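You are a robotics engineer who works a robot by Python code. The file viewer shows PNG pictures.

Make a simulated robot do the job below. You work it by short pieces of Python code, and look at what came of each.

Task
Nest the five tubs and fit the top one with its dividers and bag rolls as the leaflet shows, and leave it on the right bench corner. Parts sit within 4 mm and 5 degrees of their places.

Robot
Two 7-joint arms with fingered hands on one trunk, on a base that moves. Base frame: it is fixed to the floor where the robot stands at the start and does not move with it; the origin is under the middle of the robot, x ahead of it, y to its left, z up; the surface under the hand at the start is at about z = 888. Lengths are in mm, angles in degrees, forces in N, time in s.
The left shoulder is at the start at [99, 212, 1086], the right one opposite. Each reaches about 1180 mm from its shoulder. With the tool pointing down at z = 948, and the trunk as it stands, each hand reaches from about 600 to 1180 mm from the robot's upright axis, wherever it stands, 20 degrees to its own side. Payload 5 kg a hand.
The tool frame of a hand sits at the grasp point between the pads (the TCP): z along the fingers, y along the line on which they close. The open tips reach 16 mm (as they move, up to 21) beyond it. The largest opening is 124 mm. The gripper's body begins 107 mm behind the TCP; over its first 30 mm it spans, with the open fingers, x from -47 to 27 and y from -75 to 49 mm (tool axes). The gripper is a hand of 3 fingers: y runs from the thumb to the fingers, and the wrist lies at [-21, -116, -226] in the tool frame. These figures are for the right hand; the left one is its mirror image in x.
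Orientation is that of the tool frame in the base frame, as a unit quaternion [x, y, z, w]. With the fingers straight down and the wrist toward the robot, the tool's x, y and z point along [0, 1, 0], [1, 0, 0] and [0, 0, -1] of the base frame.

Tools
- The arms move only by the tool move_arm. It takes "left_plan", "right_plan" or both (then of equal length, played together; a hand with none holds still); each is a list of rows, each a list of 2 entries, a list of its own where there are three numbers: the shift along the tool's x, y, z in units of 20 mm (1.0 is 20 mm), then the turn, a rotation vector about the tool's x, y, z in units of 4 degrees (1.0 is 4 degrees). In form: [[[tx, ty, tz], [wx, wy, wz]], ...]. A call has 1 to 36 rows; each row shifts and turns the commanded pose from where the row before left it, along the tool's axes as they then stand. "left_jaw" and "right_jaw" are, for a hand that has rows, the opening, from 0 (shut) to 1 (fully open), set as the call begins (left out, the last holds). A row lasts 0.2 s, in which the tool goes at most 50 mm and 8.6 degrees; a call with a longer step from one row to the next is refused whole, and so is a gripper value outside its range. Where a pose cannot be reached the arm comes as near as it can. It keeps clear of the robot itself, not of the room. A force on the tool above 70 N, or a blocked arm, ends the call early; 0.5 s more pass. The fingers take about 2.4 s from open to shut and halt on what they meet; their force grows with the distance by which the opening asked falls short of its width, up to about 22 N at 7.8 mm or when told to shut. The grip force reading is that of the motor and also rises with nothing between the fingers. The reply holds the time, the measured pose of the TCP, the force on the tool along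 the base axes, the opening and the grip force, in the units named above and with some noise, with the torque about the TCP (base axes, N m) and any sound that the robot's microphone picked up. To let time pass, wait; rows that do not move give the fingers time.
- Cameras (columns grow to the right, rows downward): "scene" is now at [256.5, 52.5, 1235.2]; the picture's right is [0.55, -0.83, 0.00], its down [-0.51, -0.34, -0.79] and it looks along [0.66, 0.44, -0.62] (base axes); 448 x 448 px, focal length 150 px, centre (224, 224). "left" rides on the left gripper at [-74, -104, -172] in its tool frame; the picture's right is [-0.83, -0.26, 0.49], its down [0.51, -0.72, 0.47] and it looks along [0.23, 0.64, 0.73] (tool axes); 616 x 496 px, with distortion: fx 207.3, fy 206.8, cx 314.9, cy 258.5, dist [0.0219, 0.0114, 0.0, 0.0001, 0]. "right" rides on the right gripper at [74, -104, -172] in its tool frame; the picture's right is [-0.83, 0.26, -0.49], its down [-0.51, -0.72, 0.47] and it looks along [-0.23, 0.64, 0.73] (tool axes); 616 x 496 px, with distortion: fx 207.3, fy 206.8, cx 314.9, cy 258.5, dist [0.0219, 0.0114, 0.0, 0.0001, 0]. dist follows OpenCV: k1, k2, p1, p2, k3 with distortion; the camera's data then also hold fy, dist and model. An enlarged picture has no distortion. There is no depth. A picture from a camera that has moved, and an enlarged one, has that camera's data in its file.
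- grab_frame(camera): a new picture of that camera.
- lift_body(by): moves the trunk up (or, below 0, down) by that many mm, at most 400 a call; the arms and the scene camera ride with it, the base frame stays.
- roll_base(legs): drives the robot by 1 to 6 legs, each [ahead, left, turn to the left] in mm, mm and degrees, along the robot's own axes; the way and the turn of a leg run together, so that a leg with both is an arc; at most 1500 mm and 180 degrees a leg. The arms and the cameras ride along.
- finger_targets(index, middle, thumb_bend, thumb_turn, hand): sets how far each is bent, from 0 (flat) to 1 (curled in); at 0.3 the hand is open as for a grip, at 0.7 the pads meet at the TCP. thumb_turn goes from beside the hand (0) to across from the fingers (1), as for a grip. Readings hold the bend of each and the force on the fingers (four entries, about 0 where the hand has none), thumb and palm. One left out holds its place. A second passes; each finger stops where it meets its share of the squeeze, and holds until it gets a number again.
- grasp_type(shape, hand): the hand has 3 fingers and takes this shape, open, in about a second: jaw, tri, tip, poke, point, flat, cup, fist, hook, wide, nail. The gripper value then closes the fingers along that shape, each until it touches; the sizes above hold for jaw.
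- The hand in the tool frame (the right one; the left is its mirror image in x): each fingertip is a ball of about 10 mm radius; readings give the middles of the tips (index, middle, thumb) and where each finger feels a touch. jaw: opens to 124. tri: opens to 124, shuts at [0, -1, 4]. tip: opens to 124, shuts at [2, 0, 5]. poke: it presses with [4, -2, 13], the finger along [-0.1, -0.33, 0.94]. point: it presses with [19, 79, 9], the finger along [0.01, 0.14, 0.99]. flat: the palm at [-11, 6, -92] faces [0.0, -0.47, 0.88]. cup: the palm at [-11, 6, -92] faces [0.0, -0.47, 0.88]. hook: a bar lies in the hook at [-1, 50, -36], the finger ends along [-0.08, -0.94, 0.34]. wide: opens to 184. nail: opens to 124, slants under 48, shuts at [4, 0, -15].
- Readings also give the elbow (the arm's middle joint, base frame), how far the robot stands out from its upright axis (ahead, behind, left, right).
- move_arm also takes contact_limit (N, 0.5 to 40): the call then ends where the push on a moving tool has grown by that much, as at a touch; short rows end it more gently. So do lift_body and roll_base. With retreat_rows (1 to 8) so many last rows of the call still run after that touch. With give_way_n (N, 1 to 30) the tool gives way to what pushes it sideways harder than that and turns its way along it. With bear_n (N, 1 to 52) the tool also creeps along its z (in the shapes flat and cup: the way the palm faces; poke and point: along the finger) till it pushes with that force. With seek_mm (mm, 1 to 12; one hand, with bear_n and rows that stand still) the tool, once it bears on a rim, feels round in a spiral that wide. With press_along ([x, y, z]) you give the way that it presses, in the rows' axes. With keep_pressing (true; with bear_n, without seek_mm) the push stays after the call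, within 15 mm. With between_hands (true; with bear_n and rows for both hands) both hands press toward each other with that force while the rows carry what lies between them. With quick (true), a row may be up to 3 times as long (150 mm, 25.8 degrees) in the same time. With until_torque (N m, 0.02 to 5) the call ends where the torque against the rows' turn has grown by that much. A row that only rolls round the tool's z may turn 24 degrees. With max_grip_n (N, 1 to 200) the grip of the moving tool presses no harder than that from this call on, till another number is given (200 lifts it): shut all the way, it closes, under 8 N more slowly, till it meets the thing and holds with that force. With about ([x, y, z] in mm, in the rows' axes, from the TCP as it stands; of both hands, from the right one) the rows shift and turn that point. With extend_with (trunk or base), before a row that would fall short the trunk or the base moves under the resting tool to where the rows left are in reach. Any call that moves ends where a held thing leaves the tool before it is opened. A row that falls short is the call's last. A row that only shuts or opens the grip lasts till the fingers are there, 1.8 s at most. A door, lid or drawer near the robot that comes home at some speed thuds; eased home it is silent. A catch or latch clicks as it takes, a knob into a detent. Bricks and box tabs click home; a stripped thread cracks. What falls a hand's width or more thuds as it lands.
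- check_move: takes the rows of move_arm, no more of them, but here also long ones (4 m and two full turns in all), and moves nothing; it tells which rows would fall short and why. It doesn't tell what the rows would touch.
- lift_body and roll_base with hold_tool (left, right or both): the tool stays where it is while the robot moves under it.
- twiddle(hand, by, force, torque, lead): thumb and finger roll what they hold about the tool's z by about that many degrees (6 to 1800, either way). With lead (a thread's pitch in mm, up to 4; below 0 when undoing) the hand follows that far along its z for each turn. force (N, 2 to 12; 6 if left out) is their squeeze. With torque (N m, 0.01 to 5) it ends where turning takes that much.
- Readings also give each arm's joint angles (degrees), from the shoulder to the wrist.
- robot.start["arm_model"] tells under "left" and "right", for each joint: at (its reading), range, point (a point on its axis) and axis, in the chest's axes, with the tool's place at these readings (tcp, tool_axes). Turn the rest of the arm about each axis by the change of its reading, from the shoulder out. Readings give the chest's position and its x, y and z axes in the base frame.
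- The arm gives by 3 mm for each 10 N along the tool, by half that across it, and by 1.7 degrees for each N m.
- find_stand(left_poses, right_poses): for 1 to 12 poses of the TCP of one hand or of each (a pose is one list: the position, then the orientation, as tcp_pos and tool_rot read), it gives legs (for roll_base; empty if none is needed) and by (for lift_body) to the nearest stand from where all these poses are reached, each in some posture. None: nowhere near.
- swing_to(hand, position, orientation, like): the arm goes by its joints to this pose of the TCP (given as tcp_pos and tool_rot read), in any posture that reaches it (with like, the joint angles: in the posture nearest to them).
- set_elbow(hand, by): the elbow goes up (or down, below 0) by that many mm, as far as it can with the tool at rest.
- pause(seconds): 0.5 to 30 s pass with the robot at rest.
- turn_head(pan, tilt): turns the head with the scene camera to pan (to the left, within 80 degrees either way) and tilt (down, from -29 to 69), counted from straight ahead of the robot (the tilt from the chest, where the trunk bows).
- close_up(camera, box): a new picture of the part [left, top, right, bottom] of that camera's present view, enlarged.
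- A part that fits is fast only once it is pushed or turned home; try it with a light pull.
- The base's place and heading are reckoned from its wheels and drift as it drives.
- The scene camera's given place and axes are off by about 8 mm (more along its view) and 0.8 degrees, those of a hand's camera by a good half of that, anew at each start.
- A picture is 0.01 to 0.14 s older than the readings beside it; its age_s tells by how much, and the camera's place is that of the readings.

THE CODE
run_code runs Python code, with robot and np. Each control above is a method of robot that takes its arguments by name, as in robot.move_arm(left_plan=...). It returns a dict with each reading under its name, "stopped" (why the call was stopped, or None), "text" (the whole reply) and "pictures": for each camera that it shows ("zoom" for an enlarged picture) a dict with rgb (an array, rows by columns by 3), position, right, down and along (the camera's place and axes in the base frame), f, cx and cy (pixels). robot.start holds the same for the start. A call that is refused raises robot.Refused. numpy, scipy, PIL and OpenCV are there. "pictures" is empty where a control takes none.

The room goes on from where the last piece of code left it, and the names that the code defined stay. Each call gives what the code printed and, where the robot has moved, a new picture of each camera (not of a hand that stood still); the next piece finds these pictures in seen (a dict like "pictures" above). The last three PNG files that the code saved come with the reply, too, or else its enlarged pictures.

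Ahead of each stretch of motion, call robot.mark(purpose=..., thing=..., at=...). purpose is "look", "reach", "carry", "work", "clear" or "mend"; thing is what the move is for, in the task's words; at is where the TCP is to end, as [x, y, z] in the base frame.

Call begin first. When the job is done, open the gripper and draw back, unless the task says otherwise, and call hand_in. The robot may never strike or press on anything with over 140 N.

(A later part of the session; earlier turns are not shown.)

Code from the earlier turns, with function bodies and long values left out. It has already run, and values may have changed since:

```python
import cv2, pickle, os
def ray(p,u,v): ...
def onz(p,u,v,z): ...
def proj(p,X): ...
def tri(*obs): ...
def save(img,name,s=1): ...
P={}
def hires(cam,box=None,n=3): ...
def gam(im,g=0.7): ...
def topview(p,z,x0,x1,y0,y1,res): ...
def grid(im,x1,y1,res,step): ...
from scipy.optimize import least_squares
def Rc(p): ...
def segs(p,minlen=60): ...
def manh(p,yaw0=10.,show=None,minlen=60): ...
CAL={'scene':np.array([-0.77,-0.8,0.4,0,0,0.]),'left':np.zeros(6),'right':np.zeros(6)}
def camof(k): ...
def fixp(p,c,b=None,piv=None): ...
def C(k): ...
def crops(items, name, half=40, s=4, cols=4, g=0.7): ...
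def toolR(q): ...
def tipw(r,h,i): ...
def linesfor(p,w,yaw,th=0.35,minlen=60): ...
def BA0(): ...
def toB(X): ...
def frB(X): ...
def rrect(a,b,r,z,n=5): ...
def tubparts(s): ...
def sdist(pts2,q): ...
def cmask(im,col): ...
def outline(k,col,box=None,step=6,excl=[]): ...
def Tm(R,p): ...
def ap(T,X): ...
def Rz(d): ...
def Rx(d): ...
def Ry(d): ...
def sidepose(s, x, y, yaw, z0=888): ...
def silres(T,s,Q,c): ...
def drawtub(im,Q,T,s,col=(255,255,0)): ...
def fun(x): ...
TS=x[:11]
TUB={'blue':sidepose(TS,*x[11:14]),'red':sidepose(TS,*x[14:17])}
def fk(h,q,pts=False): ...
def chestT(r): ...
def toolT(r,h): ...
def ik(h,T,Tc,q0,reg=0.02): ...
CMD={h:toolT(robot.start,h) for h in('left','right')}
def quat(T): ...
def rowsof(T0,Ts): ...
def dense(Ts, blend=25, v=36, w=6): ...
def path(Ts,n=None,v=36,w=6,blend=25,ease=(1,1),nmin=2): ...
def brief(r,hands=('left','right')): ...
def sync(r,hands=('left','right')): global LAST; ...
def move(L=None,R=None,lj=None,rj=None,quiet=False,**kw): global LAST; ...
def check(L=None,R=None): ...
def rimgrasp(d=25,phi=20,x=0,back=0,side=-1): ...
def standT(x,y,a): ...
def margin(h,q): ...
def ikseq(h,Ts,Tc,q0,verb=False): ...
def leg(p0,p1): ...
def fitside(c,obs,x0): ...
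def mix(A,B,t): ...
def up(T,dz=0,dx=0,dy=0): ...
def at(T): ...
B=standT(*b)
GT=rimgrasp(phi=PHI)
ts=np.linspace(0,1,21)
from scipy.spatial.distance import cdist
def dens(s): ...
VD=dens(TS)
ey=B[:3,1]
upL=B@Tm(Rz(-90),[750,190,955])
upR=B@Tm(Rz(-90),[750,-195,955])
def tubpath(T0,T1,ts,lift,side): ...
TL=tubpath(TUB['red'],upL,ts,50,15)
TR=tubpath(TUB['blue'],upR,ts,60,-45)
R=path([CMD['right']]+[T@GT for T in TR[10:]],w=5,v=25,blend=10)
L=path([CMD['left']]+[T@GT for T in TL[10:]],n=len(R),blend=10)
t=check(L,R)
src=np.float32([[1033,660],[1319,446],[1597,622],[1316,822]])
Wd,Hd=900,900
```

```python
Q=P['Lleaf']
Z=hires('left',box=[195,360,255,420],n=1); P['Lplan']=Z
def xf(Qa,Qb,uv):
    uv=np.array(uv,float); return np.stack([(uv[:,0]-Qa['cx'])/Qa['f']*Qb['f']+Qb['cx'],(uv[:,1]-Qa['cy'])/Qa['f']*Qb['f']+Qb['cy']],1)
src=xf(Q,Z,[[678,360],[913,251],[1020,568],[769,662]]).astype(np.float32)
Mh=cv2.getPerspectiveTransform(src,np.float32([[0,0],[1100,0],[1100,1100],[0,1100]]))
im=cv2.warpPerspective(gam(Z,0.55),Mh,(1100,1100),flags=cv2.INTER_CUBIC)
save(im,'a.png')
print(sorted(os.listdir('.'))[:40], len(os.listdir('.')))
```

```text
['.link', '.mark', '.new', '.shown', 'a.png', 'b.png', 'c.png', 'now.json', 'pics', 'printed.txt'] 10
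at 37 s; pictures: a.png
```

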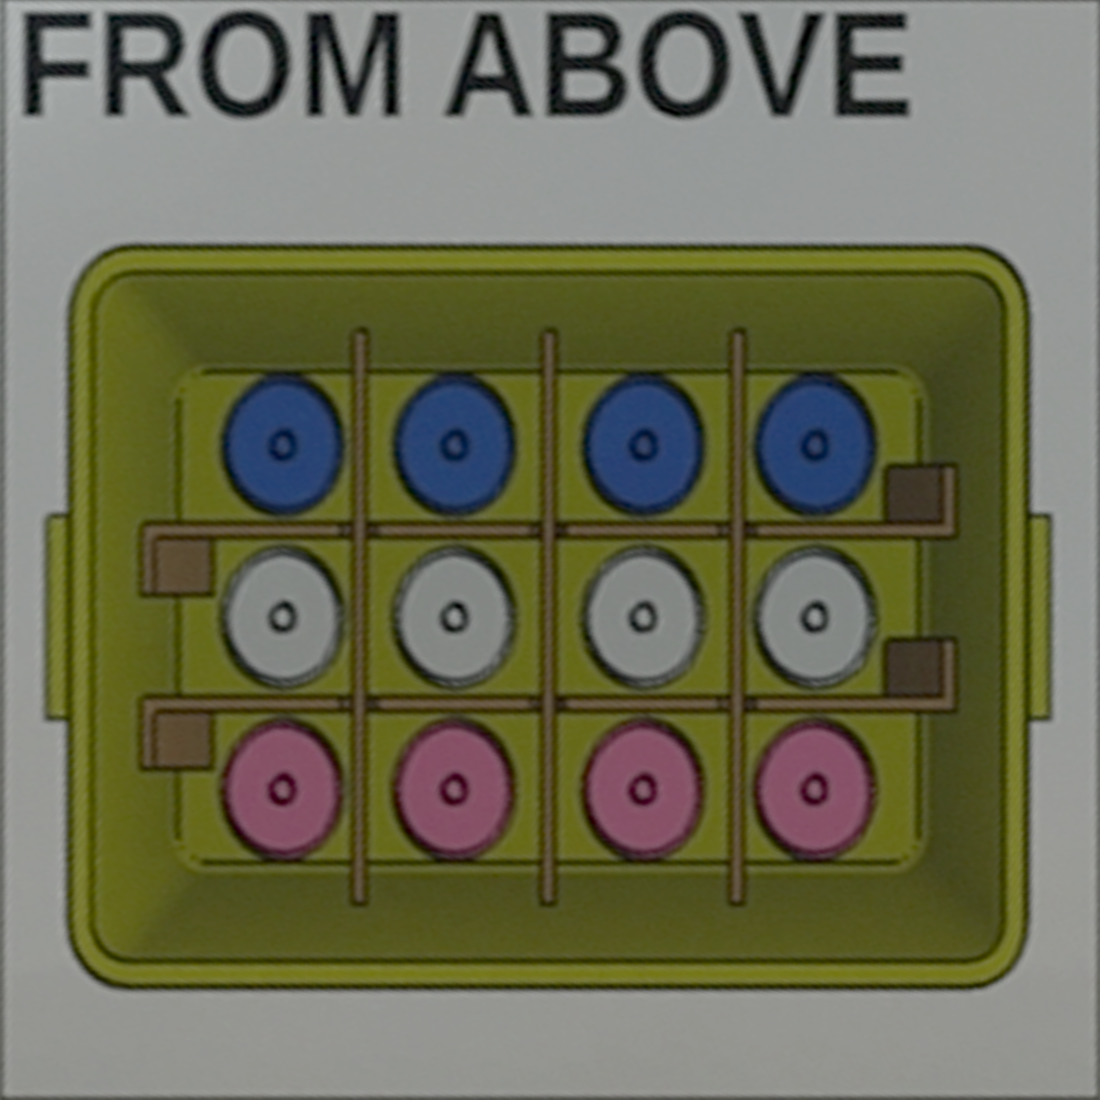

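```python
robot.mark(purpose='carry',thing='red tub and blue tub',at=at(CMD['right']))
r=robot.set_elbow(hand='right',by=-305); brief(r,['right'])
r=robot.set_elbow(hand='left',by=-305); brief(r,['left']); LAST=r
P['S10']=hires('scene',n=3)
Q=C('S10')
print(onz(Q,1301,927,887),onz(Q,100,845,887),onz(Q,1058,682,888))
save(gam(P['S10']),'a.png',0.8)
```

```text
t 40.1 stopped: None | base [-127.0, 479.9, 14.5] out [698.0, 260.0, 695.0, 453.0] trunk [-525.0, 39.0]
  right tcp [560.1, 456.9, 1064.1] off [0.39 0.82 0.55] 0.2deg F [-0.6, 0.4, -1.7] M [-0.07, 0.23, 0.0] w 0.1 gf 21.9 ff [16.3, 6.2, 0.0, 0.1, 23.5, 0.0]
    q [24.7, 20.7, -10.5, 133.3, 0.4, -70.9, 23.2] elbow [106.6, 153.3, 901.5] tips [[5.8, 5.4, 4.8], [-16.0, 8.1, 5.6], [-0.7, -11.4, 2.3]]
  * left_touch [[-8.3, -1.1, 3.2], [15.7, 1.7, 1.9], [-0.4, -4.7, 6.4]]
  * right_touch [[5.3, -1.2, 3.1], [-16.9, 2.0, 2.3], [-0.2, -4.1, 4.8]]
t 43.2 stopped: None | base [-127.0, 479.8, 14.5] out [699.0, 260.0, 447.0, 454.0] trunk [-525.0, 39.0]
  left tcp [463.1, 828.3, 1063.2] off [-0.21 -0.52 -0.35] 0.4deg F [-0.2, 0.6, -2.1] M [-0.04, 0.23, -0.01] w 0.2 gf 22.5 ff [14.7, 7.1, 0.1, 0.0, 22.2, 0.0]
    q [25.3, 20.0, -11.4, 133.0, 0.5, -71.0, 22.5] elbow [-81.0, 873.7, 899.3] tips [[-9.8, 5.1, 5.5], [16.1, 8.2, 4.2], [-1.2, -10.8, 4.0]]
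  * left_touch [[-8.3, -1.5, 2.8], [17.3, 1.0, 1.5], [-1.7, -4.5, 6.6]]
  * right_touch [[5.6, -1.7, 3.0], [-17.4, 1.4, 2.0], [0.6, -4.2, 4.4]]
[ 502.08 -203.12  887.  ] [ 195.8 1491.1  887. ] [1007.24 -126.79  888.  ]
at 43 s; pictures: scene, a.png
```

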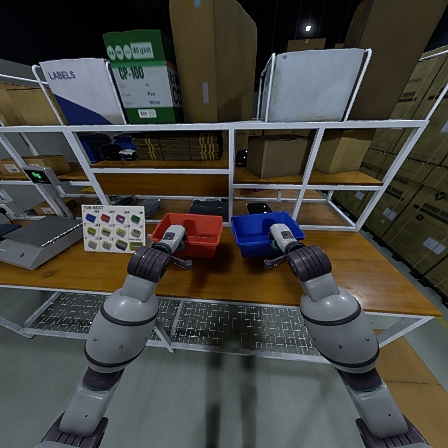

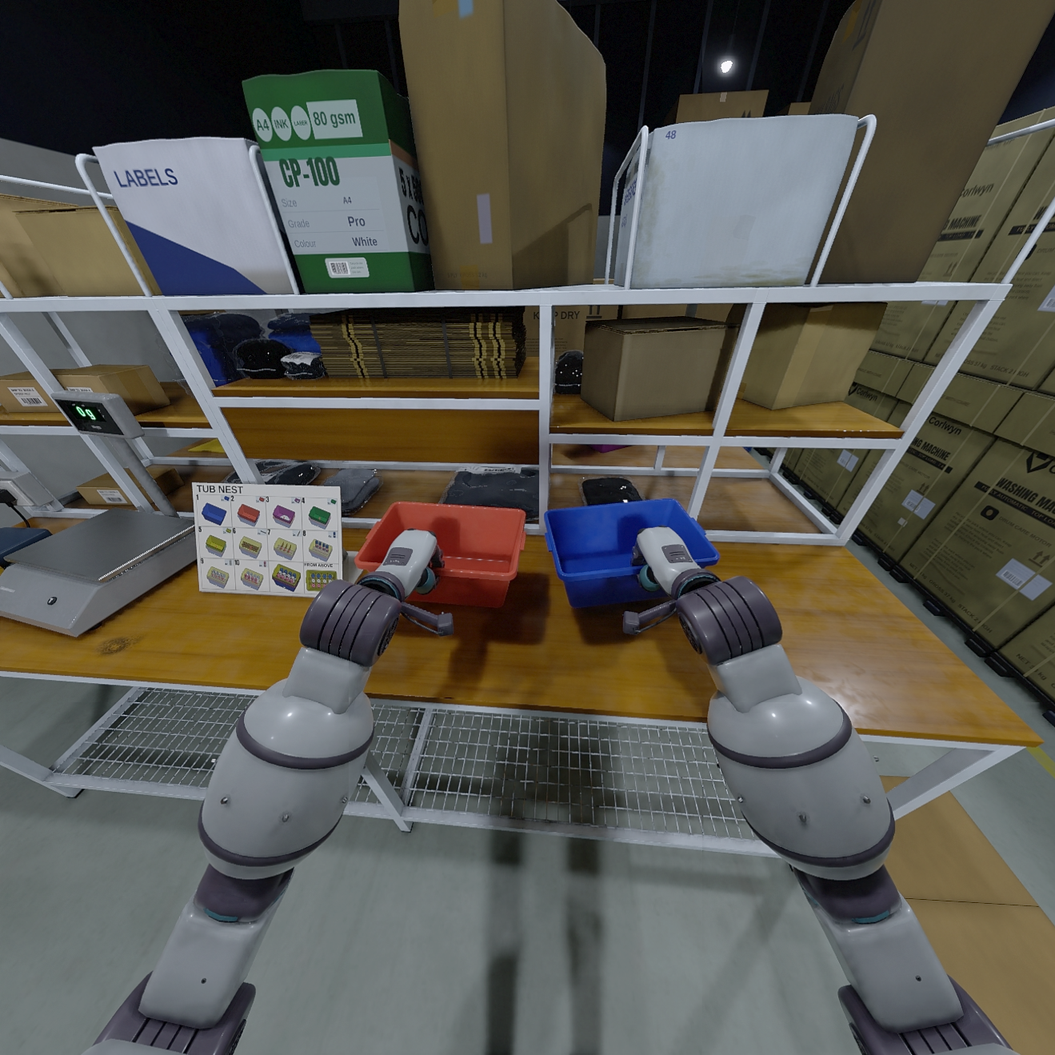

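```python
for uv in [(815,763),(632,699),(465,641),(350,603),(280,628),(215,645),(430,647)]:
    print(toB(onz(C('S1'),*uv,0)))
BEN=np.array([10.25,502,-203.5])
def bpose(u,v,a): p=frB([u,v,0]); return [p[0],p[1],a+BEN[0]]
def drive(ps,**kw):
    global LAST
    p0=LAST['robot x, y, heading']; B0=standT(*p0); legs=[]; p=list(p0)
    for q in ps:
        q=list(q); q[2]=p[2]+(q[2]-p[2]+180)%360-180; legs.append(leg(p,q)); p=q
    print(np.round(legs))
    r=robot.roll_base(legs=legs,**kw); LAST=r
    if 'hold_tool' not in kw:
        D=standT(*r['robot x, y, heading'])@np.linalg.inv(B0)
        for h in CMD: CMD[h]=D@CMD[h]
    brief(r); return r
robot.mark(purpose='carry',thing='red tub and blue tub',at=list(frB([500,-820,1064])))
r=drive([bpose(-500,-450,0),bpose(-200,-635,0)])
P['S11']=hires('scene',n=3); save(gam(P['S11']),'a.png')
```

```text
[  -77.88 -1233.54     0.  ]
[  789.28 -1238.92     0.  ]
[ 1997.71 -1242.96     0.  ]
[ 3221.37 -1227.21     0.  ]
[3207.77 -777.99    0.  ]
[3294.82 -470.77    0.  ]
[ 2118.28 -1091.75     0.  ]
[[  -48. -1234.    -4.]
 [  300.  -185.     0.]]
t 56.2 stopped: None | base [431.3, -846.3, 12.8] out [696.0, 260.0, 448.0, 453.0] trunk [-524.0, 39.0]
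  left tcp [1033.7, -519.3, 1064.8] off [ 1.99 -4.35  1.25] 0.7deg F [-0.5, 0.1, -2.2] M [-0.02, 0.2, -0.02] w 0.2 gf 22.0 ff [17.1, 6.1, 0.0, 0.0, 23.9, 0.0]
    q [25.0, 20.0, -11.3, 133.0, 0.2, -70.5, 22.8] elbow [489.8, -456.1, 901.8] tips [[-12.3, 4.2, 5.0], [16.1, 6.4, 4.2], [-4.5, -12.3, 3.8]]
  right tcp [1115.1, -895.2, 1065.8] off [-1.9  -4.82  2.25] 0.7deg F [-0.4, 0.0, -1.8] M [-0.07, 0.19, -0.03] w 0.1 gf 21.9 ff [14.8, 7.1, 0.1, 0.0, 22.6, 0.0]
    q [24.7, 20.8, -10.6, 133.4, 0.2, -70.9, 23.3] elbow [650.2, -1180.4, 905.2] tips [[9.9, 5.4, 5.2], [-15.4, 9.0, 4.6], [1.7, -11.2, 2.8]]
  * left_touch [[-11.6, -2.3, 3.6], [15.8, 0.7, 0.5], [-3.6, -5.0, 6.2]]
  * right_touch [[9.6, -1.0, 3.0], [-17.4, 2.1, 1.8], [2.0, -3.7, 5.4]]
at 56 s; pictures: scene, right, left, a.png
```

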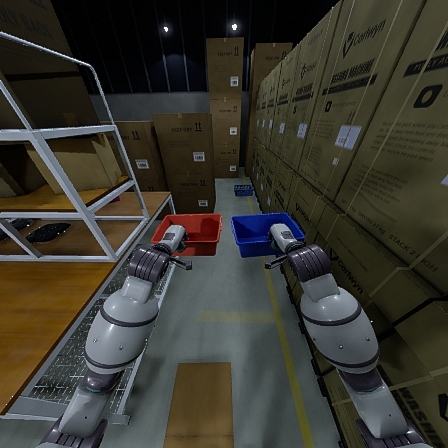

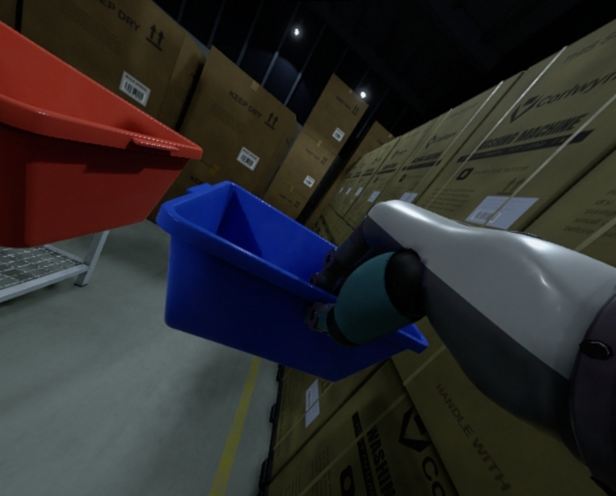

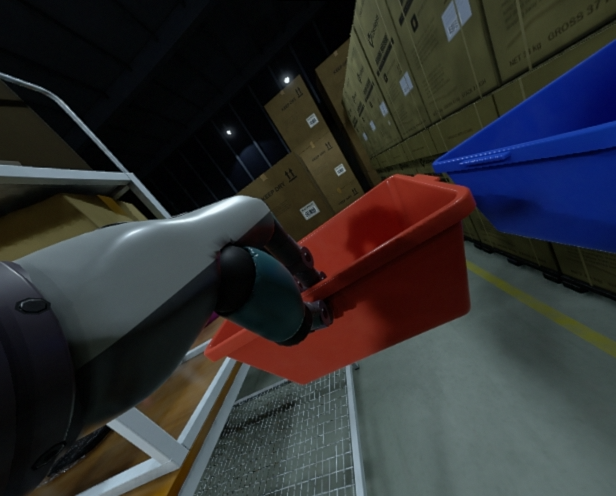

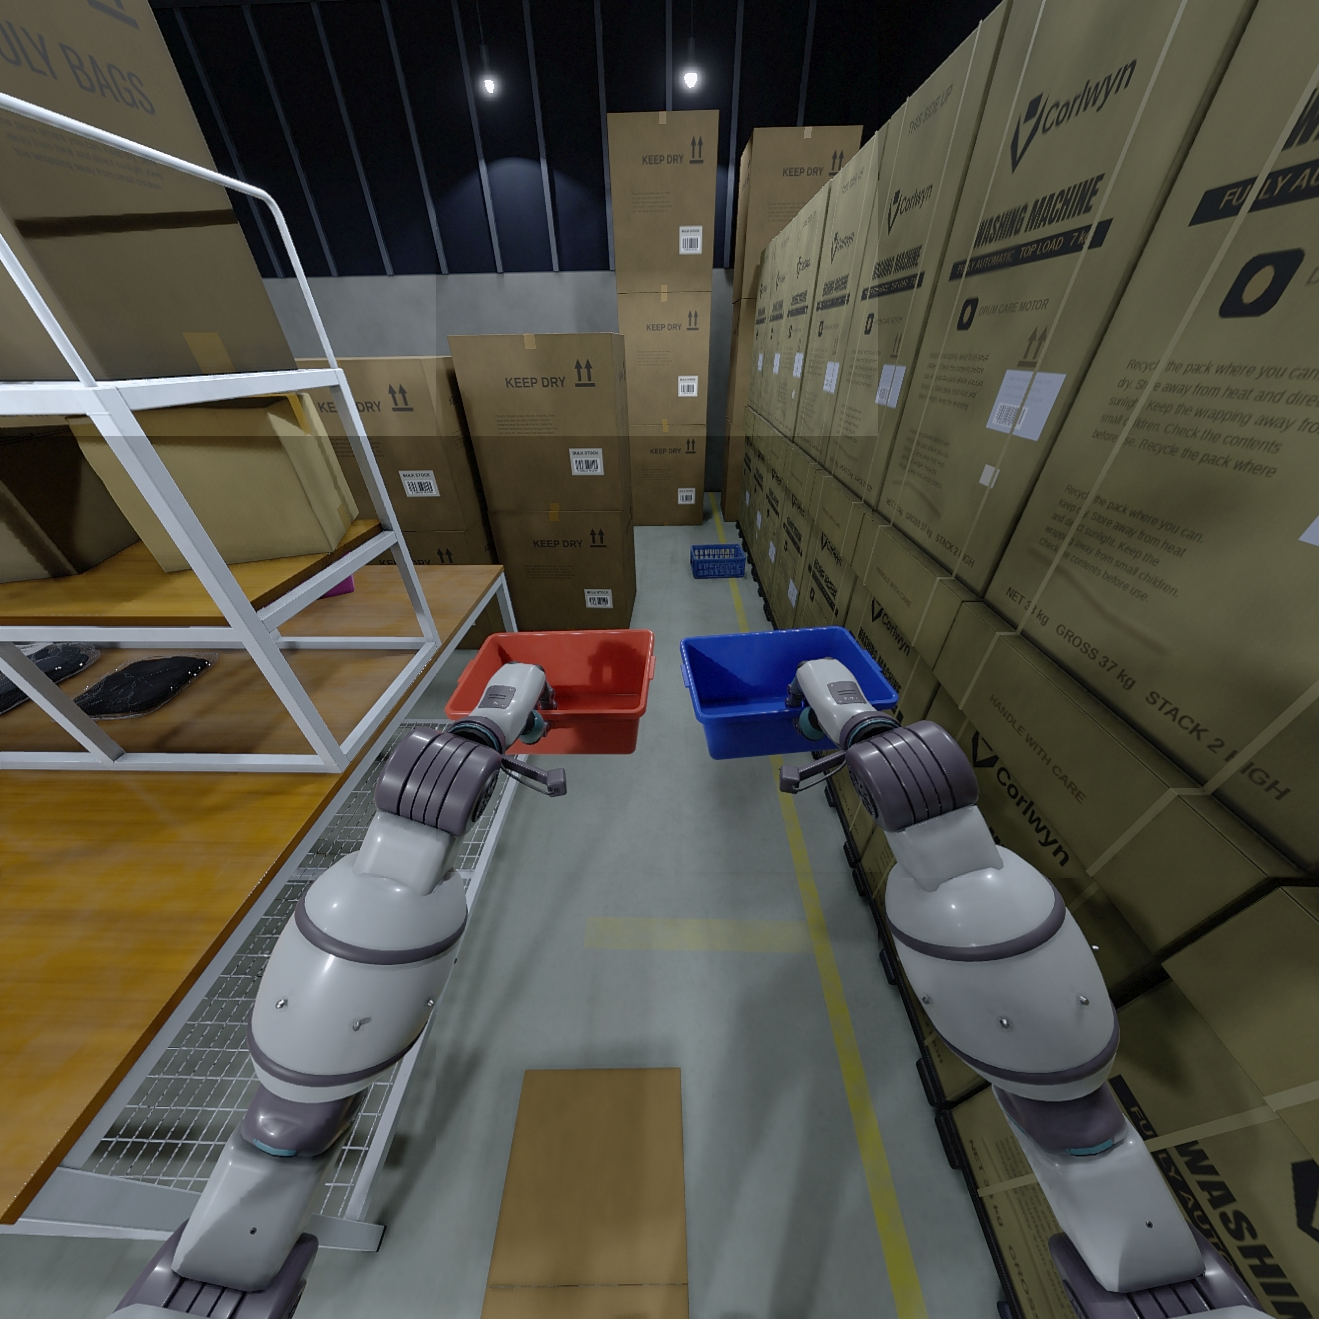

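```python
Q=C('S11')
pts={'post':(342,772),'far':(503,566),'edge':(10,1205),'farL':(360,566)}
X={k:onz(Q,*uv,887) for k,uv in pts.items()}
for k in X: print(k,X[k],toB(X[k]))
for k,uv in dict(brownL=(478,648),brownR=(630,625),brownBack=(636,592),wm1=(1003,1305),wm2=(890,985),wm3=(768,620),card=(525,1070),card2=(680,1068)).items(): print(k,toB(onz(Q,*uv,0)))
print('robot',toB([*LAST['robot x, y, heading'][:2],0]))
Z=hires('scene',box=[140,160,230,250],n=1); save(gam(Z),'a.png',2)
P['L11']=hires('left',n=2);P['R11']=hires('right',n=2); save(gam(P['R11'],0.5),'b.png',0.8)
```

```text
post [ 995.4  -109.54  887.  ] [502.24   4.66 887.  ]
far [1900.12   60.58  887.  ] [1422.8    11.08  887.  ]
edge [ 504.11 -207.95  887.  ] [  1.28  -4.76 887.  ]
farL [1804.54  567.13  887.  ] [1418.88  526.56  887.  ]
brownL [2207.83  627.5     0.  ]
brownR [2497.18 -288.48    0.  ]
brownBack [2975.55 -288.45    0.  ]
wm1 [  -19.93 -1248.94     0.  ]
wm2 [  503.44 -1231.52     0.  ]
wm3 [ 2576.7  -1208.41     0.  ]
card [ 283.   -226.39    0.  ]
card2 [ 301.26 -625.39    0.  ]
robot [-183.95 -619.96    0.  ]
at 56 s; pictures: a.png, b.png
```

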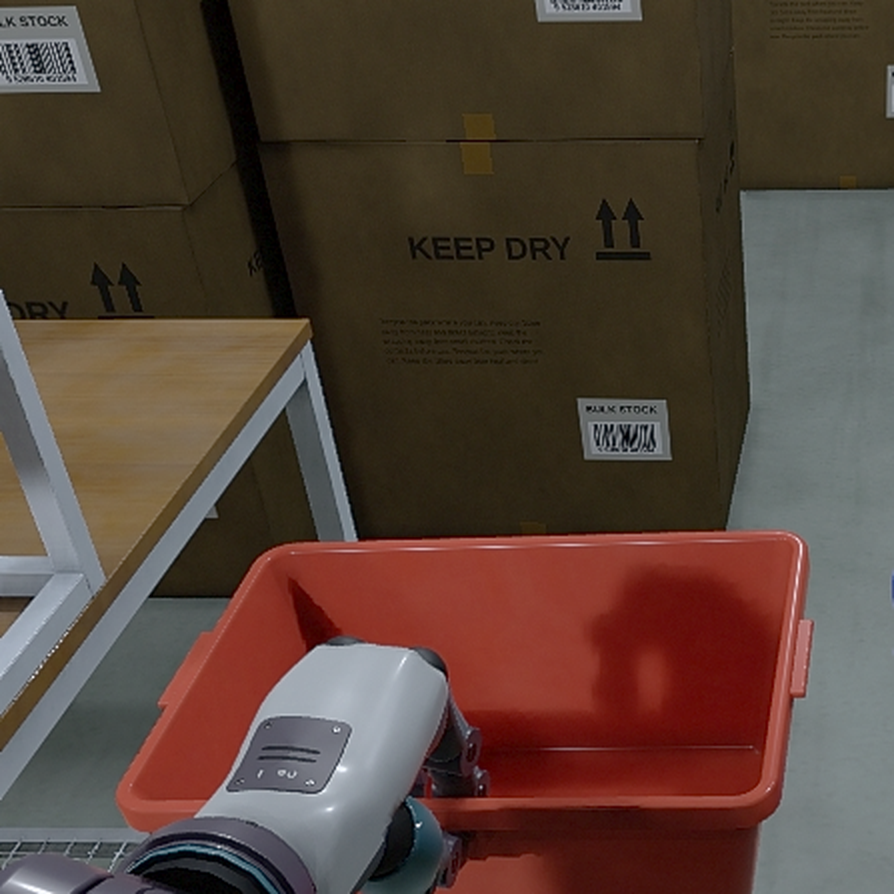

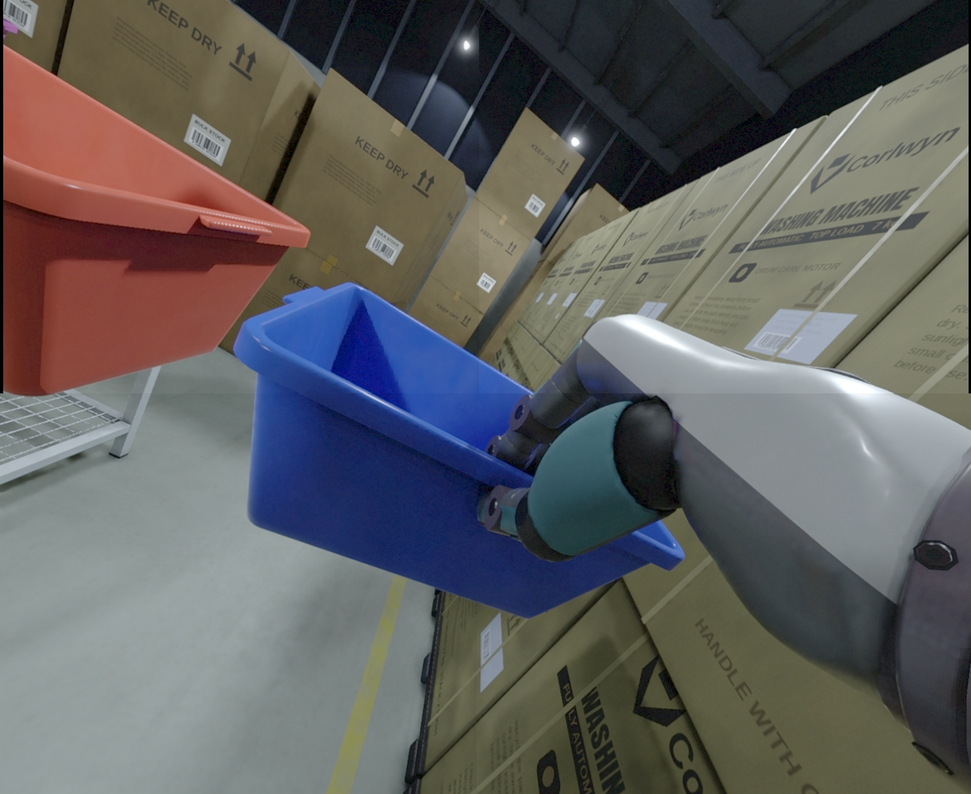

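```python
BEN=np.array([10.85,503,-207.])
print(toB(X['post']),toB(X['far']),toB(X['farL']))
robot.mark(purpose='carry',thing='red tub and blue tub',at=list(frB([1900,-820,1064])))
r=drive([bpose(1250,-620,0)])
r=robot.turn_head(pan=55,tilt=35); LAST=r
P['S12']=hires('scene',n=3); save(gam(P['S12']),'a.png')
```

```text
[501.94   3.03 887.  ] [1422.51   -0.19  887.  ] [1424.    515.29  887.  ]
[[1441.  -30.   -2.]]
t 63.8 stopped: None | base [1813.6, -593.9, 12.2] out [697.0, 260.0, 447.0, 454.0] trunk [-524.0, 39.0]
  left tcp [2421.1, -268.0, 1063.3] off [ 3.66  0.86 -0.25] 0.7deg F [-1.1, 0.4, -2.3] M [0.02, 0.22, -0.03] w 0.2 gf 21.9 ff [17.0, 7.0, 0.0, 0.1, 24.8, 0.0]
    q [25.0, 20.0, -11.4, 133.0, 0.2, -70.4, 22.8] elbow [1878.1, -200.5, 899.3] tips [[-11.3, 4.0, 5.4], [15.3, 7.7, 4.0], [-2.2, -10.4, 3.4]]
  right tcp [2502.3, -644.2, 1064.4] off [3.5  0.96 0.85] 0.5deg F [0.2, 0.3, -3.1] M [-0.07, 0.18, -0.01] w 0.1 gf 22.3 ff [16.8, 9.2, 0.0, 0.0, 26.6, 0.0]
    q [24.7, 20.8, -10.6, 133.3, 0.2, -70.8, 23.3] elbow [2032.4, -927.5, 903.1] tips [[14.4, 3.2, 4.8], [-15.1, 9.0, 4.4], [0.8, -12.7, 2.7]]
  * left_touch [[-10.0, -2.3, 2.9], [14.8, 1.4, 2.3], [-2.9, -4.3, 6.0]]
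  * right_touch [[12.8, -3.1, 3.3], [-16.7, 2.5, 2.5], [2.9, -4.8, 4.8]]
at 65 s; pictures: scene, right, left, a.png
```

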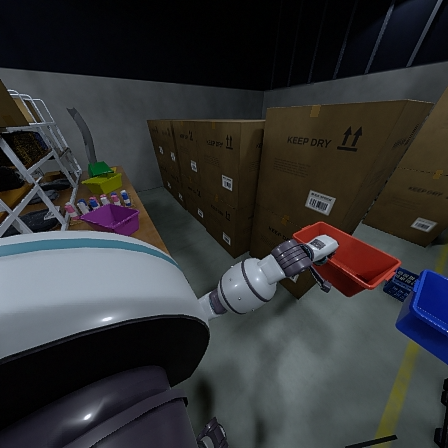

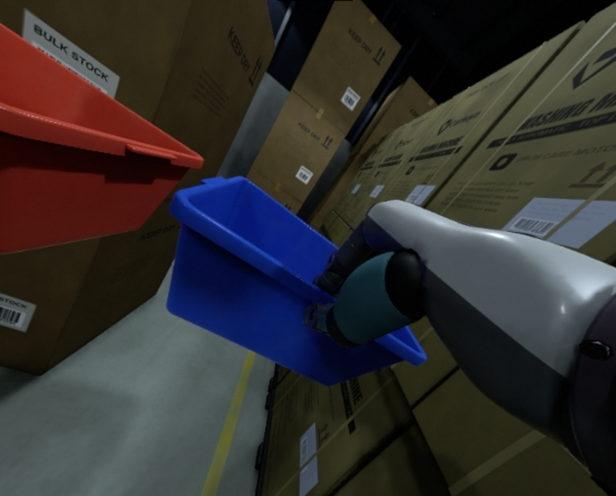

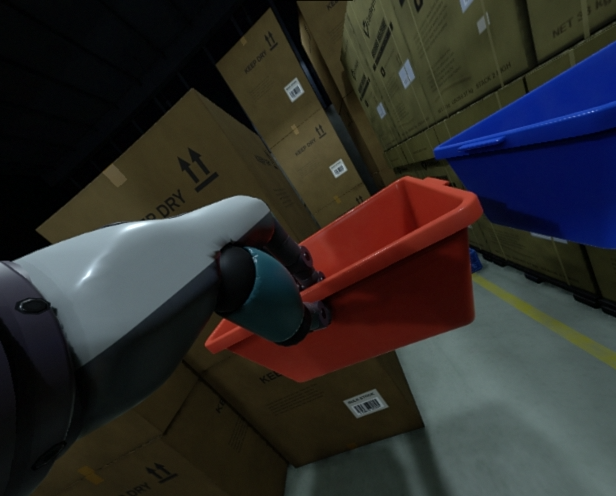

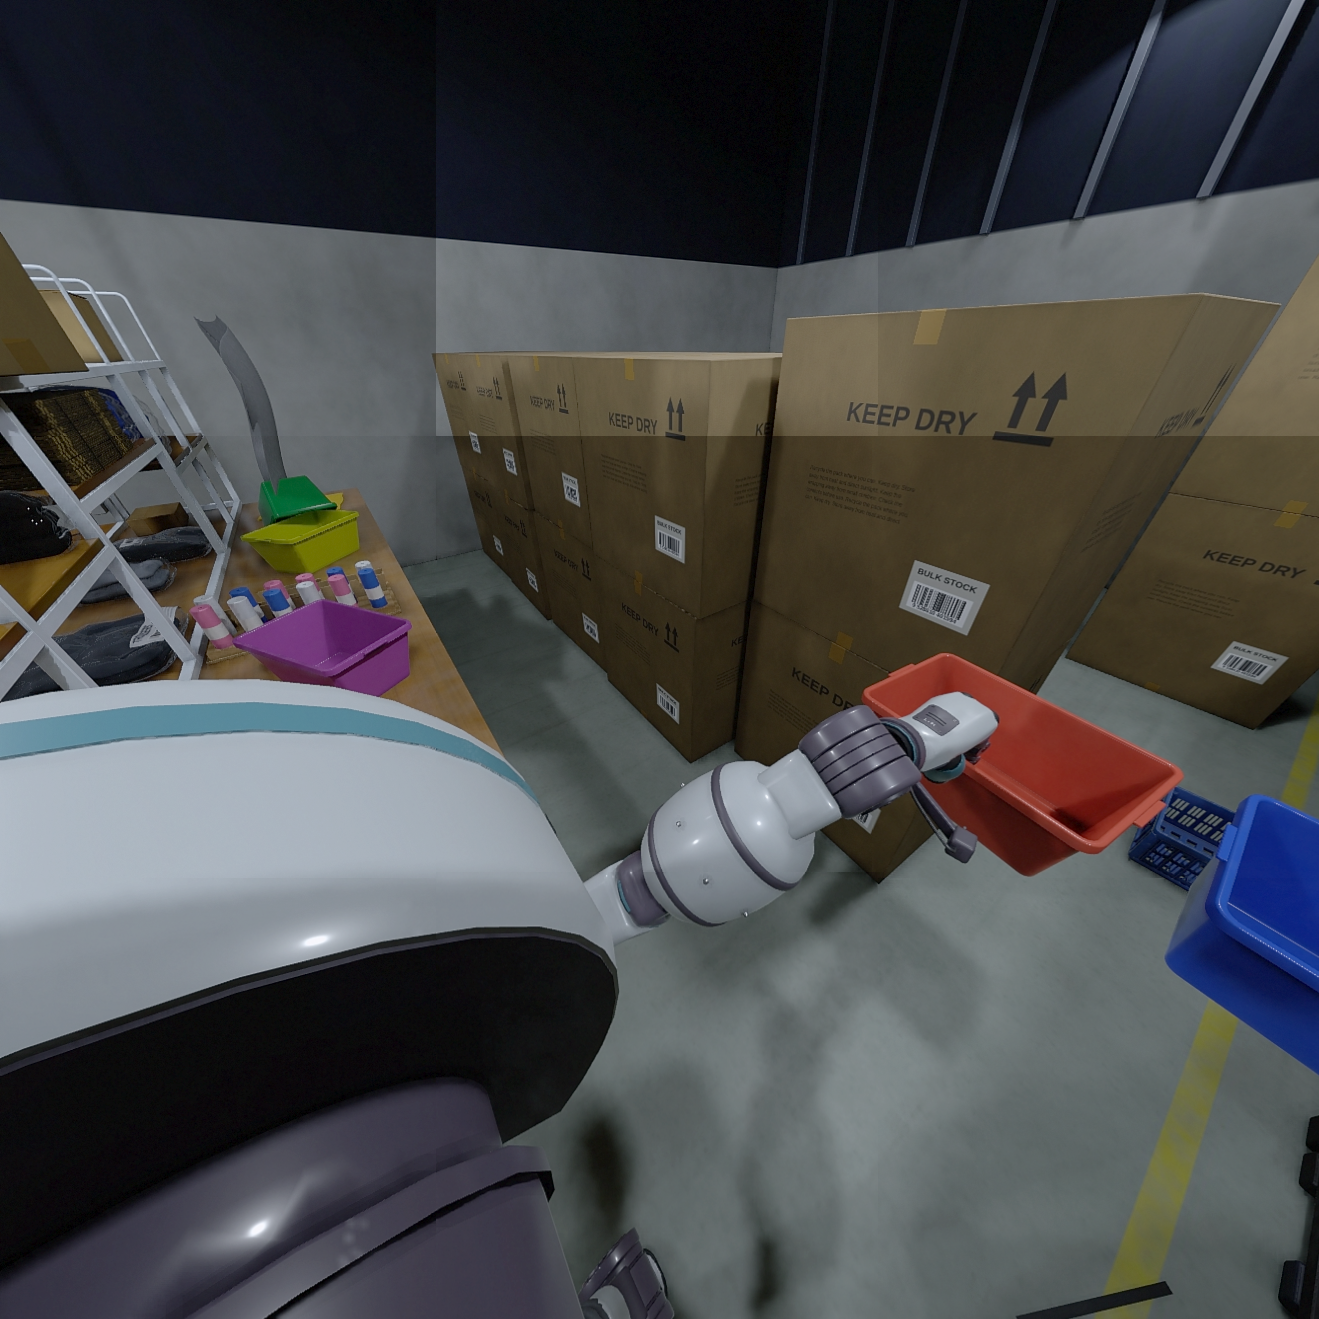

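```python
Q=C('S12')
for k,uv in dict(b1R=(879,883),b1L=(736,750),b2R=(690,762),b2L=(608,678),b3=(548,620),b4=(483,549),wall=(410,566),wm=(1285,1300),pen=(1168,1290)).items(): print(k,toB(onz(Q,*uv,0)))
for k,uv in dict(e1=(500,750),e2=(420,605),e3=(357,490),rail=(200,672),rail2=(238,510)).items(): print(k,toB(onz(Q,*uv,887)))
print('robot',toB([*LAST['robot x, y, heading'][:2],0]))
P['S12z']=hires('scene',box=[55,150,155,250],n=2); save(gam(P['S12z']),'a.png',1.3)
QL=fixp(seen['left'],CAL['left']);print(toB(onz(QL,425,427,0)),toB(onz(QL,290,466,0)))
print(toB(tri((Q,1203,293),(QL,193,88))[0]),toB(tri((Q,787,319),(QL,36,232))[0]))
P['L12']=hires('left',n=2);P['R12']=hires('right',n=2)
```

```text
b1R [2384.14 -291.28    0.  ]
b1L [2390.08  444.48    0.  ]
b2R [2174.61  506.58    0.  ]
b2L [2163.79 1252.06    0.  ]
b3 [2133.58 2049.62    0.  ]
b4 [2136.54 3609.8     0.  ]
wall [1514.8  3590.56    0.  ]
wm [ 2309.26 -1219.92     0.  ]
pen [ 2138.28 -1092.19     0.  ]
e1 [1406.58  125.35  887.  ]
e2 [1389.04  843.72  887.  ]
e3 [1351.53 2462.08  887.  ]
rail [884.26 791.19 887.  ]
rail2 [ 838.99 2403.25  887.  ]
robot [1214.44 -626.71    0.  ]
[2377.05 -288.99    0.  ] [2394.73  489.41    0.  ]
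[2391.04 -302.57 1560.29] [2373.34  439.23 1556.82]
at 65 s; pictures: a.png
```

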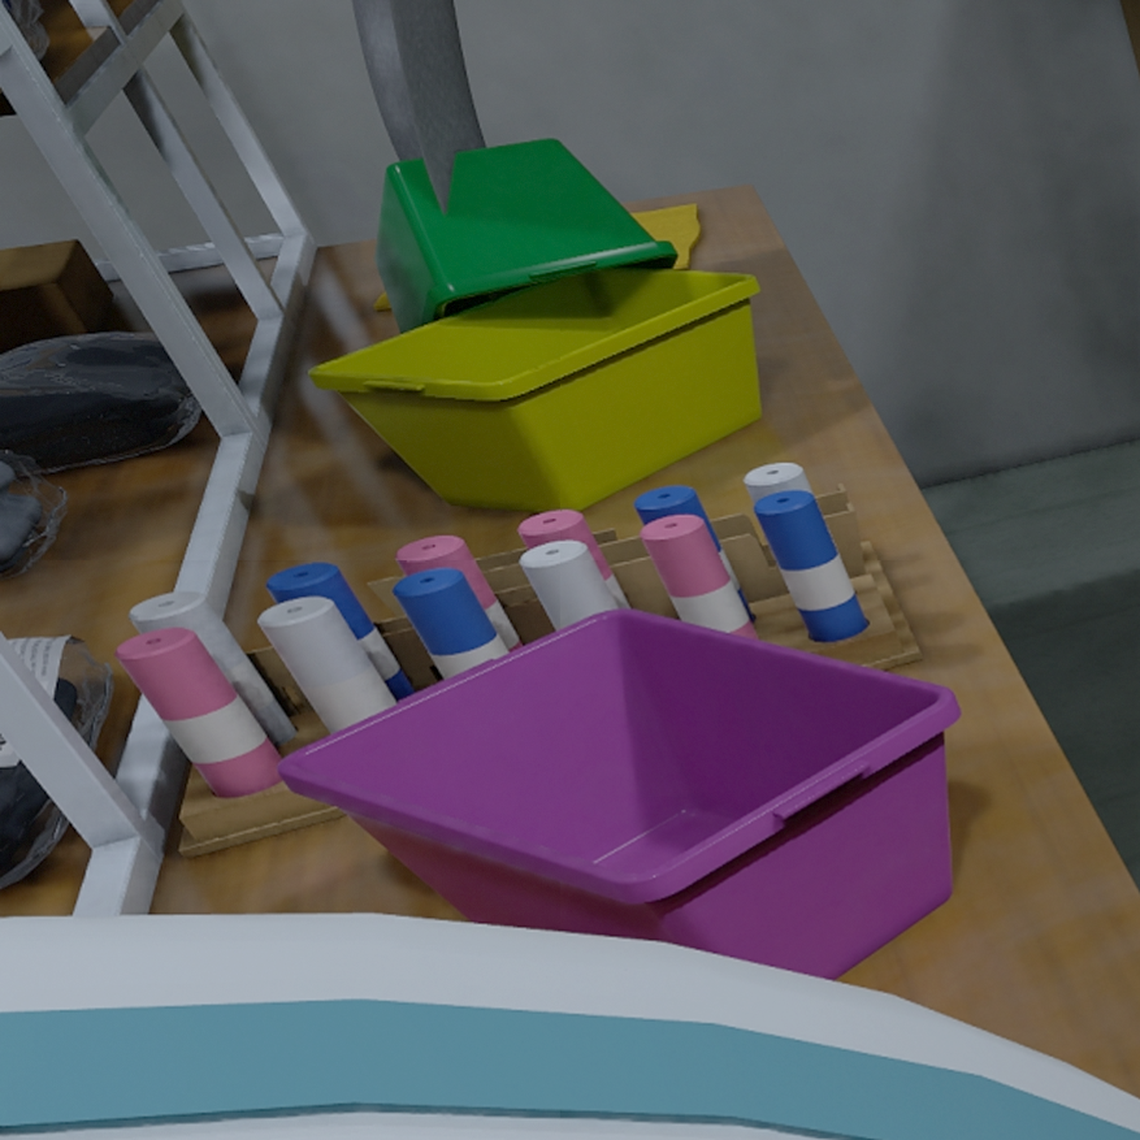

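```python
Q=C('S12')
e1,e3=onz(Q,500,750,887),onz(Q,357,490,887)
yaw=np.degrees(np.arctan2(e3[1]-e1[1],e3[0]-e1[0]))-90; print(yaw)
rb=np.array(LAST['robot x, y, heading'][:2]); v_rb=toB([*rb,0])[1]
eu=Rz(yaw)[:2,0]; ev=Rz(yaw)[:2,1]
wm=onz(Q,1285,1300,0)[:2]
Ou=e1[:2]@eu-1423; Ov=wm@ev+1238
BEN=np.r_[yaw,Ou*eu+Ov*ev]; print(BEN,'robot',toB([*rb,0]))
for k,uv in dict(b1R=(879,883),b1L=(736,750),b2R=(690,762),b2L=(608,678),b3=(548,620)).items(): print(k,toB(onz(Q,*uv,0)))
def uppose(x,y,yaw,z=888): return Tm(Rz(yaw),[x,y,z])
def fitup(obs,x0,z=888):
    f=lambda x:np.concatenate([silres(uppose(*x,z),TS,C(k),pts) for k,pts in obs])
    x=np.array(x0,float)
    for fs in [20,5,1.5]:
        s=least_squares(f,x,loss='cauchy',f_scale=fs,diff_step=1e-4); x=s.x
    print(x,'bench',toB([x[0],x[1],0])[:2],x[2]-BEN[0],np.median(np.abs(s.fun))); return uppose(*x,z)
op=outline('S12z','purple',(200,450,750,760),excl=[(340,690,660,800)])
p=frB([1180,520,0]); TUB['purple']=fitup([('S12z',op)],[p[0],p[1],130])
oy=outline('S12z','yellow',(220,195,600,400)); p=frB([1200,1330,0]); TUB['yellow']=fitup([('S12z',oy)],[p[0],p[1],60])
im=gam(P['S12z']).copy()
for c in('purple','yellow'): drawtub(im,C('S12z'),TUB[c],TS,(0,255,255))
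save(im,'a.png')
print(toB(ap(TUB['purple'],rrect(153,104,22,133)[2::5])))
```

```text
12.19944685933315
[  12.2   497.05 -245.08] robot [1213.21 -619.17    0.  ]
b1R [2390.48 -311.38    0.  ]
b1L [2413.75  424.03    0.  ]
b2R [2199.8   491.19    0.  ]
b2L [2206.54 1236.72    0.  ]
b3 [2195.12 2034.77    0.  ]
[1562.48  553.75  134.13] bench [1210.18  555.65] 121.93502929374598 1.4628310436838206
[1363.67 1419.24   55.42] bench [1198.75 1443.61] 43.216189561125674 0.7223391886732315
[[1049.86  628.42 1021.  ]
 [1204.91  379.67 1021.  ]
 [1370.49  482.87 1021.  ]
 [1215.45  731.62 1021.  ]]
at 65 s; pictures: a.png
```

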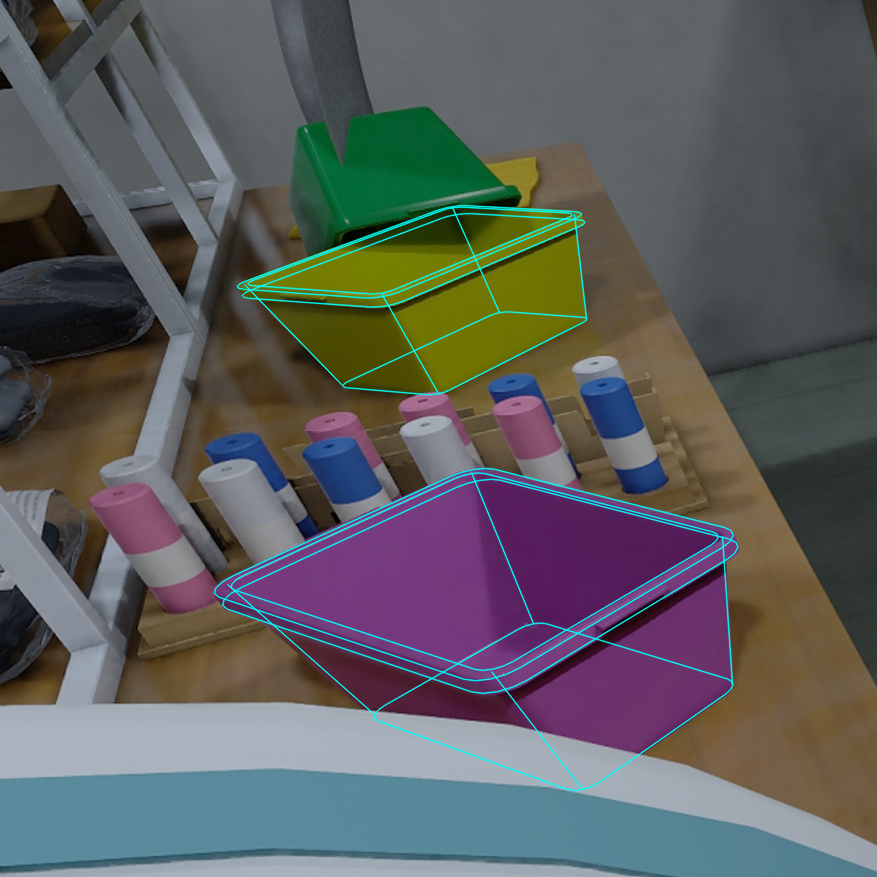

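```python
def rect(u0,u1,v0,v1): return np.array([[u0,v0],[u1,v0],[u1,v1],[u0,v1]],float)
def pdist(poly,pts):
    poly=np.array(poly,float); d=np.full(len(pts),1e9)
    for a,b_ in zip(poly,np.roll(poly,-1,0)):
        t=np.clip((pts-a)@(b_-a)/((b_-a)@(b_-a)),0,1); d=np.minimum(d,np.linalg.norm(pts-a-t[:,None]*(b_-a),axis=1))
    ins=sdist(poly,pts)<0
    return np.where(ins,-d,d)
OBS={'bench':rect(0,1423,0,2500),'shelf':rect(505,940,-10,2500),'wm':rect(-900,4000,-2000,-1230),'b1':np.array([[2390,-311],[3100,-330],[3100,420],[2413,424]]),'b2':rect(2198,3000,485,3600)}
def circ(x,y,r): t=np.linspace(0,2*np.pi,24); return np.stack([x+r*np.cos(t),y+r*np.sin(t)],1)
def box(x0,x1,y0,y1): return np.array([[x,y] for x in np.linspace(x0,x1,9) for y in np.linspace(y0,y1,17)])
def sweep(ps,low,high,extra={}):
    res={}
    for p0,p1 in zip(ps[:-1],ps[1:]):
        lg=np.array(leg(p0,p1)); p=np.array(p0,float); out={}
        for i in range(40):
            p[:2]+=Rz(p[2]+lg[2]/80)[:2,:2]@lg[:2]/40; p[2]+=lg[2]/40
            R2=Rz(p[2])[:2,:2]; lo=low@R2.T+p[:2]; hi=high@R2.T+p[:2]
            for k,poly in {**OBS,**extra}.items():
                d=pdist(poly,lo if k=='bench' else np.vstack([lo,hi])).min(); out[k]=min(out.get(k,1e9),d)
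        print(p0,'->',p1,{k:int(v) for k,v in out.items() if v<300})
low=np.vstack([circ(60,375,80),circ(60,-375,80),circ(190,320,70),circ(190,-320,70),box(-260,200,-300,300)])
high=np.vstack([box(430,875,-365,365),circ(315,270,95),circ(315,-270,95)])
pur=toB(ap(TUB['purple'],rrect(153,104,22,133)))[:,:2]
ps=[(1213,-619,0),(1420,-660,50),(1720,-600,110),(1930,-330,165),(1950,-25,180)]
sweep(ps,low,high,{'purple':pur})
```

```text
(1213, -619, 0) -> (1420, -660, 50) {'bench': 166, 'wm': 149, 'b1': 112}
(1420, -660, 50) -> (1720, -600, 110) {'bench': 245, 'shelf': 137, 'wm': 177, 'b1': 135, 'purple': 166}
(1720, -600, 110) -> (1930, -330, 165) {'shelf': 68, 'wm': 282, 'b1': 115, 'purple': 90}
(1930, -330, 165) -> (1950, -25, 180) {'bench': 267, 'shelf': 135, 'b1': 137, 'b2': 209, 'purple': 43}
at 65 s; pictures: none, as the robot has not moved
```

```python
for ps in ([(1213,-619,0),(1410,-670,50),(1750,-620,110),(2000,-400,165),(1975,-60,180)],[(1213,-619,0),(1410,-670,50),(1740,-640,108),(1990,-450,160),(1975,-60,180)]):
    sweep(ps,low,high,{'purple':pur}); print()
```

```text
(1213, -619, 0) -> (1410, -670, 50) {'bench': 166, 'wm': 148, 'b1': 123}
(1410, -670, 50) -> (1750, -620, 110) {'bench': 255, 'shelf': 167, 'wm': 165, 'b1': 144, 'purple': 192}
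(1750, -620, 110) -> (2000, -400, 165) {'shelf': 113, 'wm': 254, 'b1': 55, 'purple': 176}
(2000, -400, 165) -> (1975, -60, 180) {'bench': 291, 'shelf': 159, 'b1': 66, 'b2': 244, 'purple': 74}

(1213, -619, 0) -> (1410, -670, 50) {'bench': 166, 'wm': 148, 'b1': 123}
(1410, -670, 50) -> (1740, -640, 108) {'bench': 255, 'shelf': 182, 'wm': 163, 'b1': 144, 'purple': 198}
(1740, -640, 108) -> (1990, -450, 160) {'shelf': 121, 'wm': 236, 'b1': 52, 'purple': 195}
(1990, -450, 160) -> (1975, -60, 180) {'bench': 291, 'shelf': 159, 'b1': 55, 'b2': 244, 'purple': 74}
at 65 s; pictures: none, as the robot has not moved
```

```python
ps=[(1213,-619,0),(1410,-670,50),(1750,-620,110),(1965,-400,163)]
sweep(ps[2:]+[(1970,-70,180)],low,high,{'purple':pur})
robot.mark(purpose='carry',thing='red tub and blue tub',at=list(frB([1390,-20,1064])))
r=drive([bpose(*p) for p in ps[1:]])
r=robot.turn_head(pan=-15,tilt=38); LAST=r
P['S13']=hires('scene',n=3); save(gam(P['S13']),'a.png')
```

```text
(1750, -620, 110) -> (1965, -400, 163) {'shelf': 106, 'wm': 258, 'b1': 80, 'purple': 153}
(1965, -400, 163) -> (1970, -70, 180) {'bench': 287, 'shelf': 155, 'b1': 93, 'b2': 254, 'purple': 84}
[[ 162. -133.   50.]
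 [ 113. -342.   60.]
 [  -5. -319.   53.]]
t 74.9 stopped: None | base [2476.8, -195.0, -179.7] out [698.0, 260.0, 448.0, 454.0] trunk [-524.0, 39.0]
  left tcp [1814.3, -382.0, 1062.5] off [-4.71  6.56 -1.05] 0.6deg F [0.8, -0.3, -1.7] M [-0.08, -0.22, -0.04] w 0.2 gf 21.7 ff [17.0, 9.5, 0.0, 0.0, 26.9, 0.1]
    q [25.0, 20.0, -11.4, 133.0, 0.1, -70.4, 22.8] elbow [2332.7, -563.0, 901.8] tips [[-17.6, 1.7, 4.4], [14.1, 9.3, 5.9], [-3.0, -12.0, 5.0]]
  right tcp [1814.4, 2.0, 1063.9] off [-2.59  5.57  0.35] 0.5deg F [0.3, -0.4, -1.4] M [0.01, -0.26, -0.02] w 0.1 gf 21.6 ff [15.6, 6.1, 0.0, 0.1, 23.0, 0.0]
    q [24.7, 20.8, -10.6, 133.3, 0.2, -70.8, 23.3] elbow [2333.2, 181.5, 900.7] tips [[9.0, 3.3, 4.4], [-15.5, 8.4, 5.1], [0.4, -10.4, 3.3]]
  * left_touch [[-16.5, -2.2, 2.2], [16.6, 3.1, 3.3], [-3.7, -4.9, 5.9]]
  * right_touch [[9.1, 4.8, -16.9], [-16.1, 3.3, 2.9], [1.0, -5.2, 3.1]]
at 77 s; pictures: scene, right, left, a.png
```

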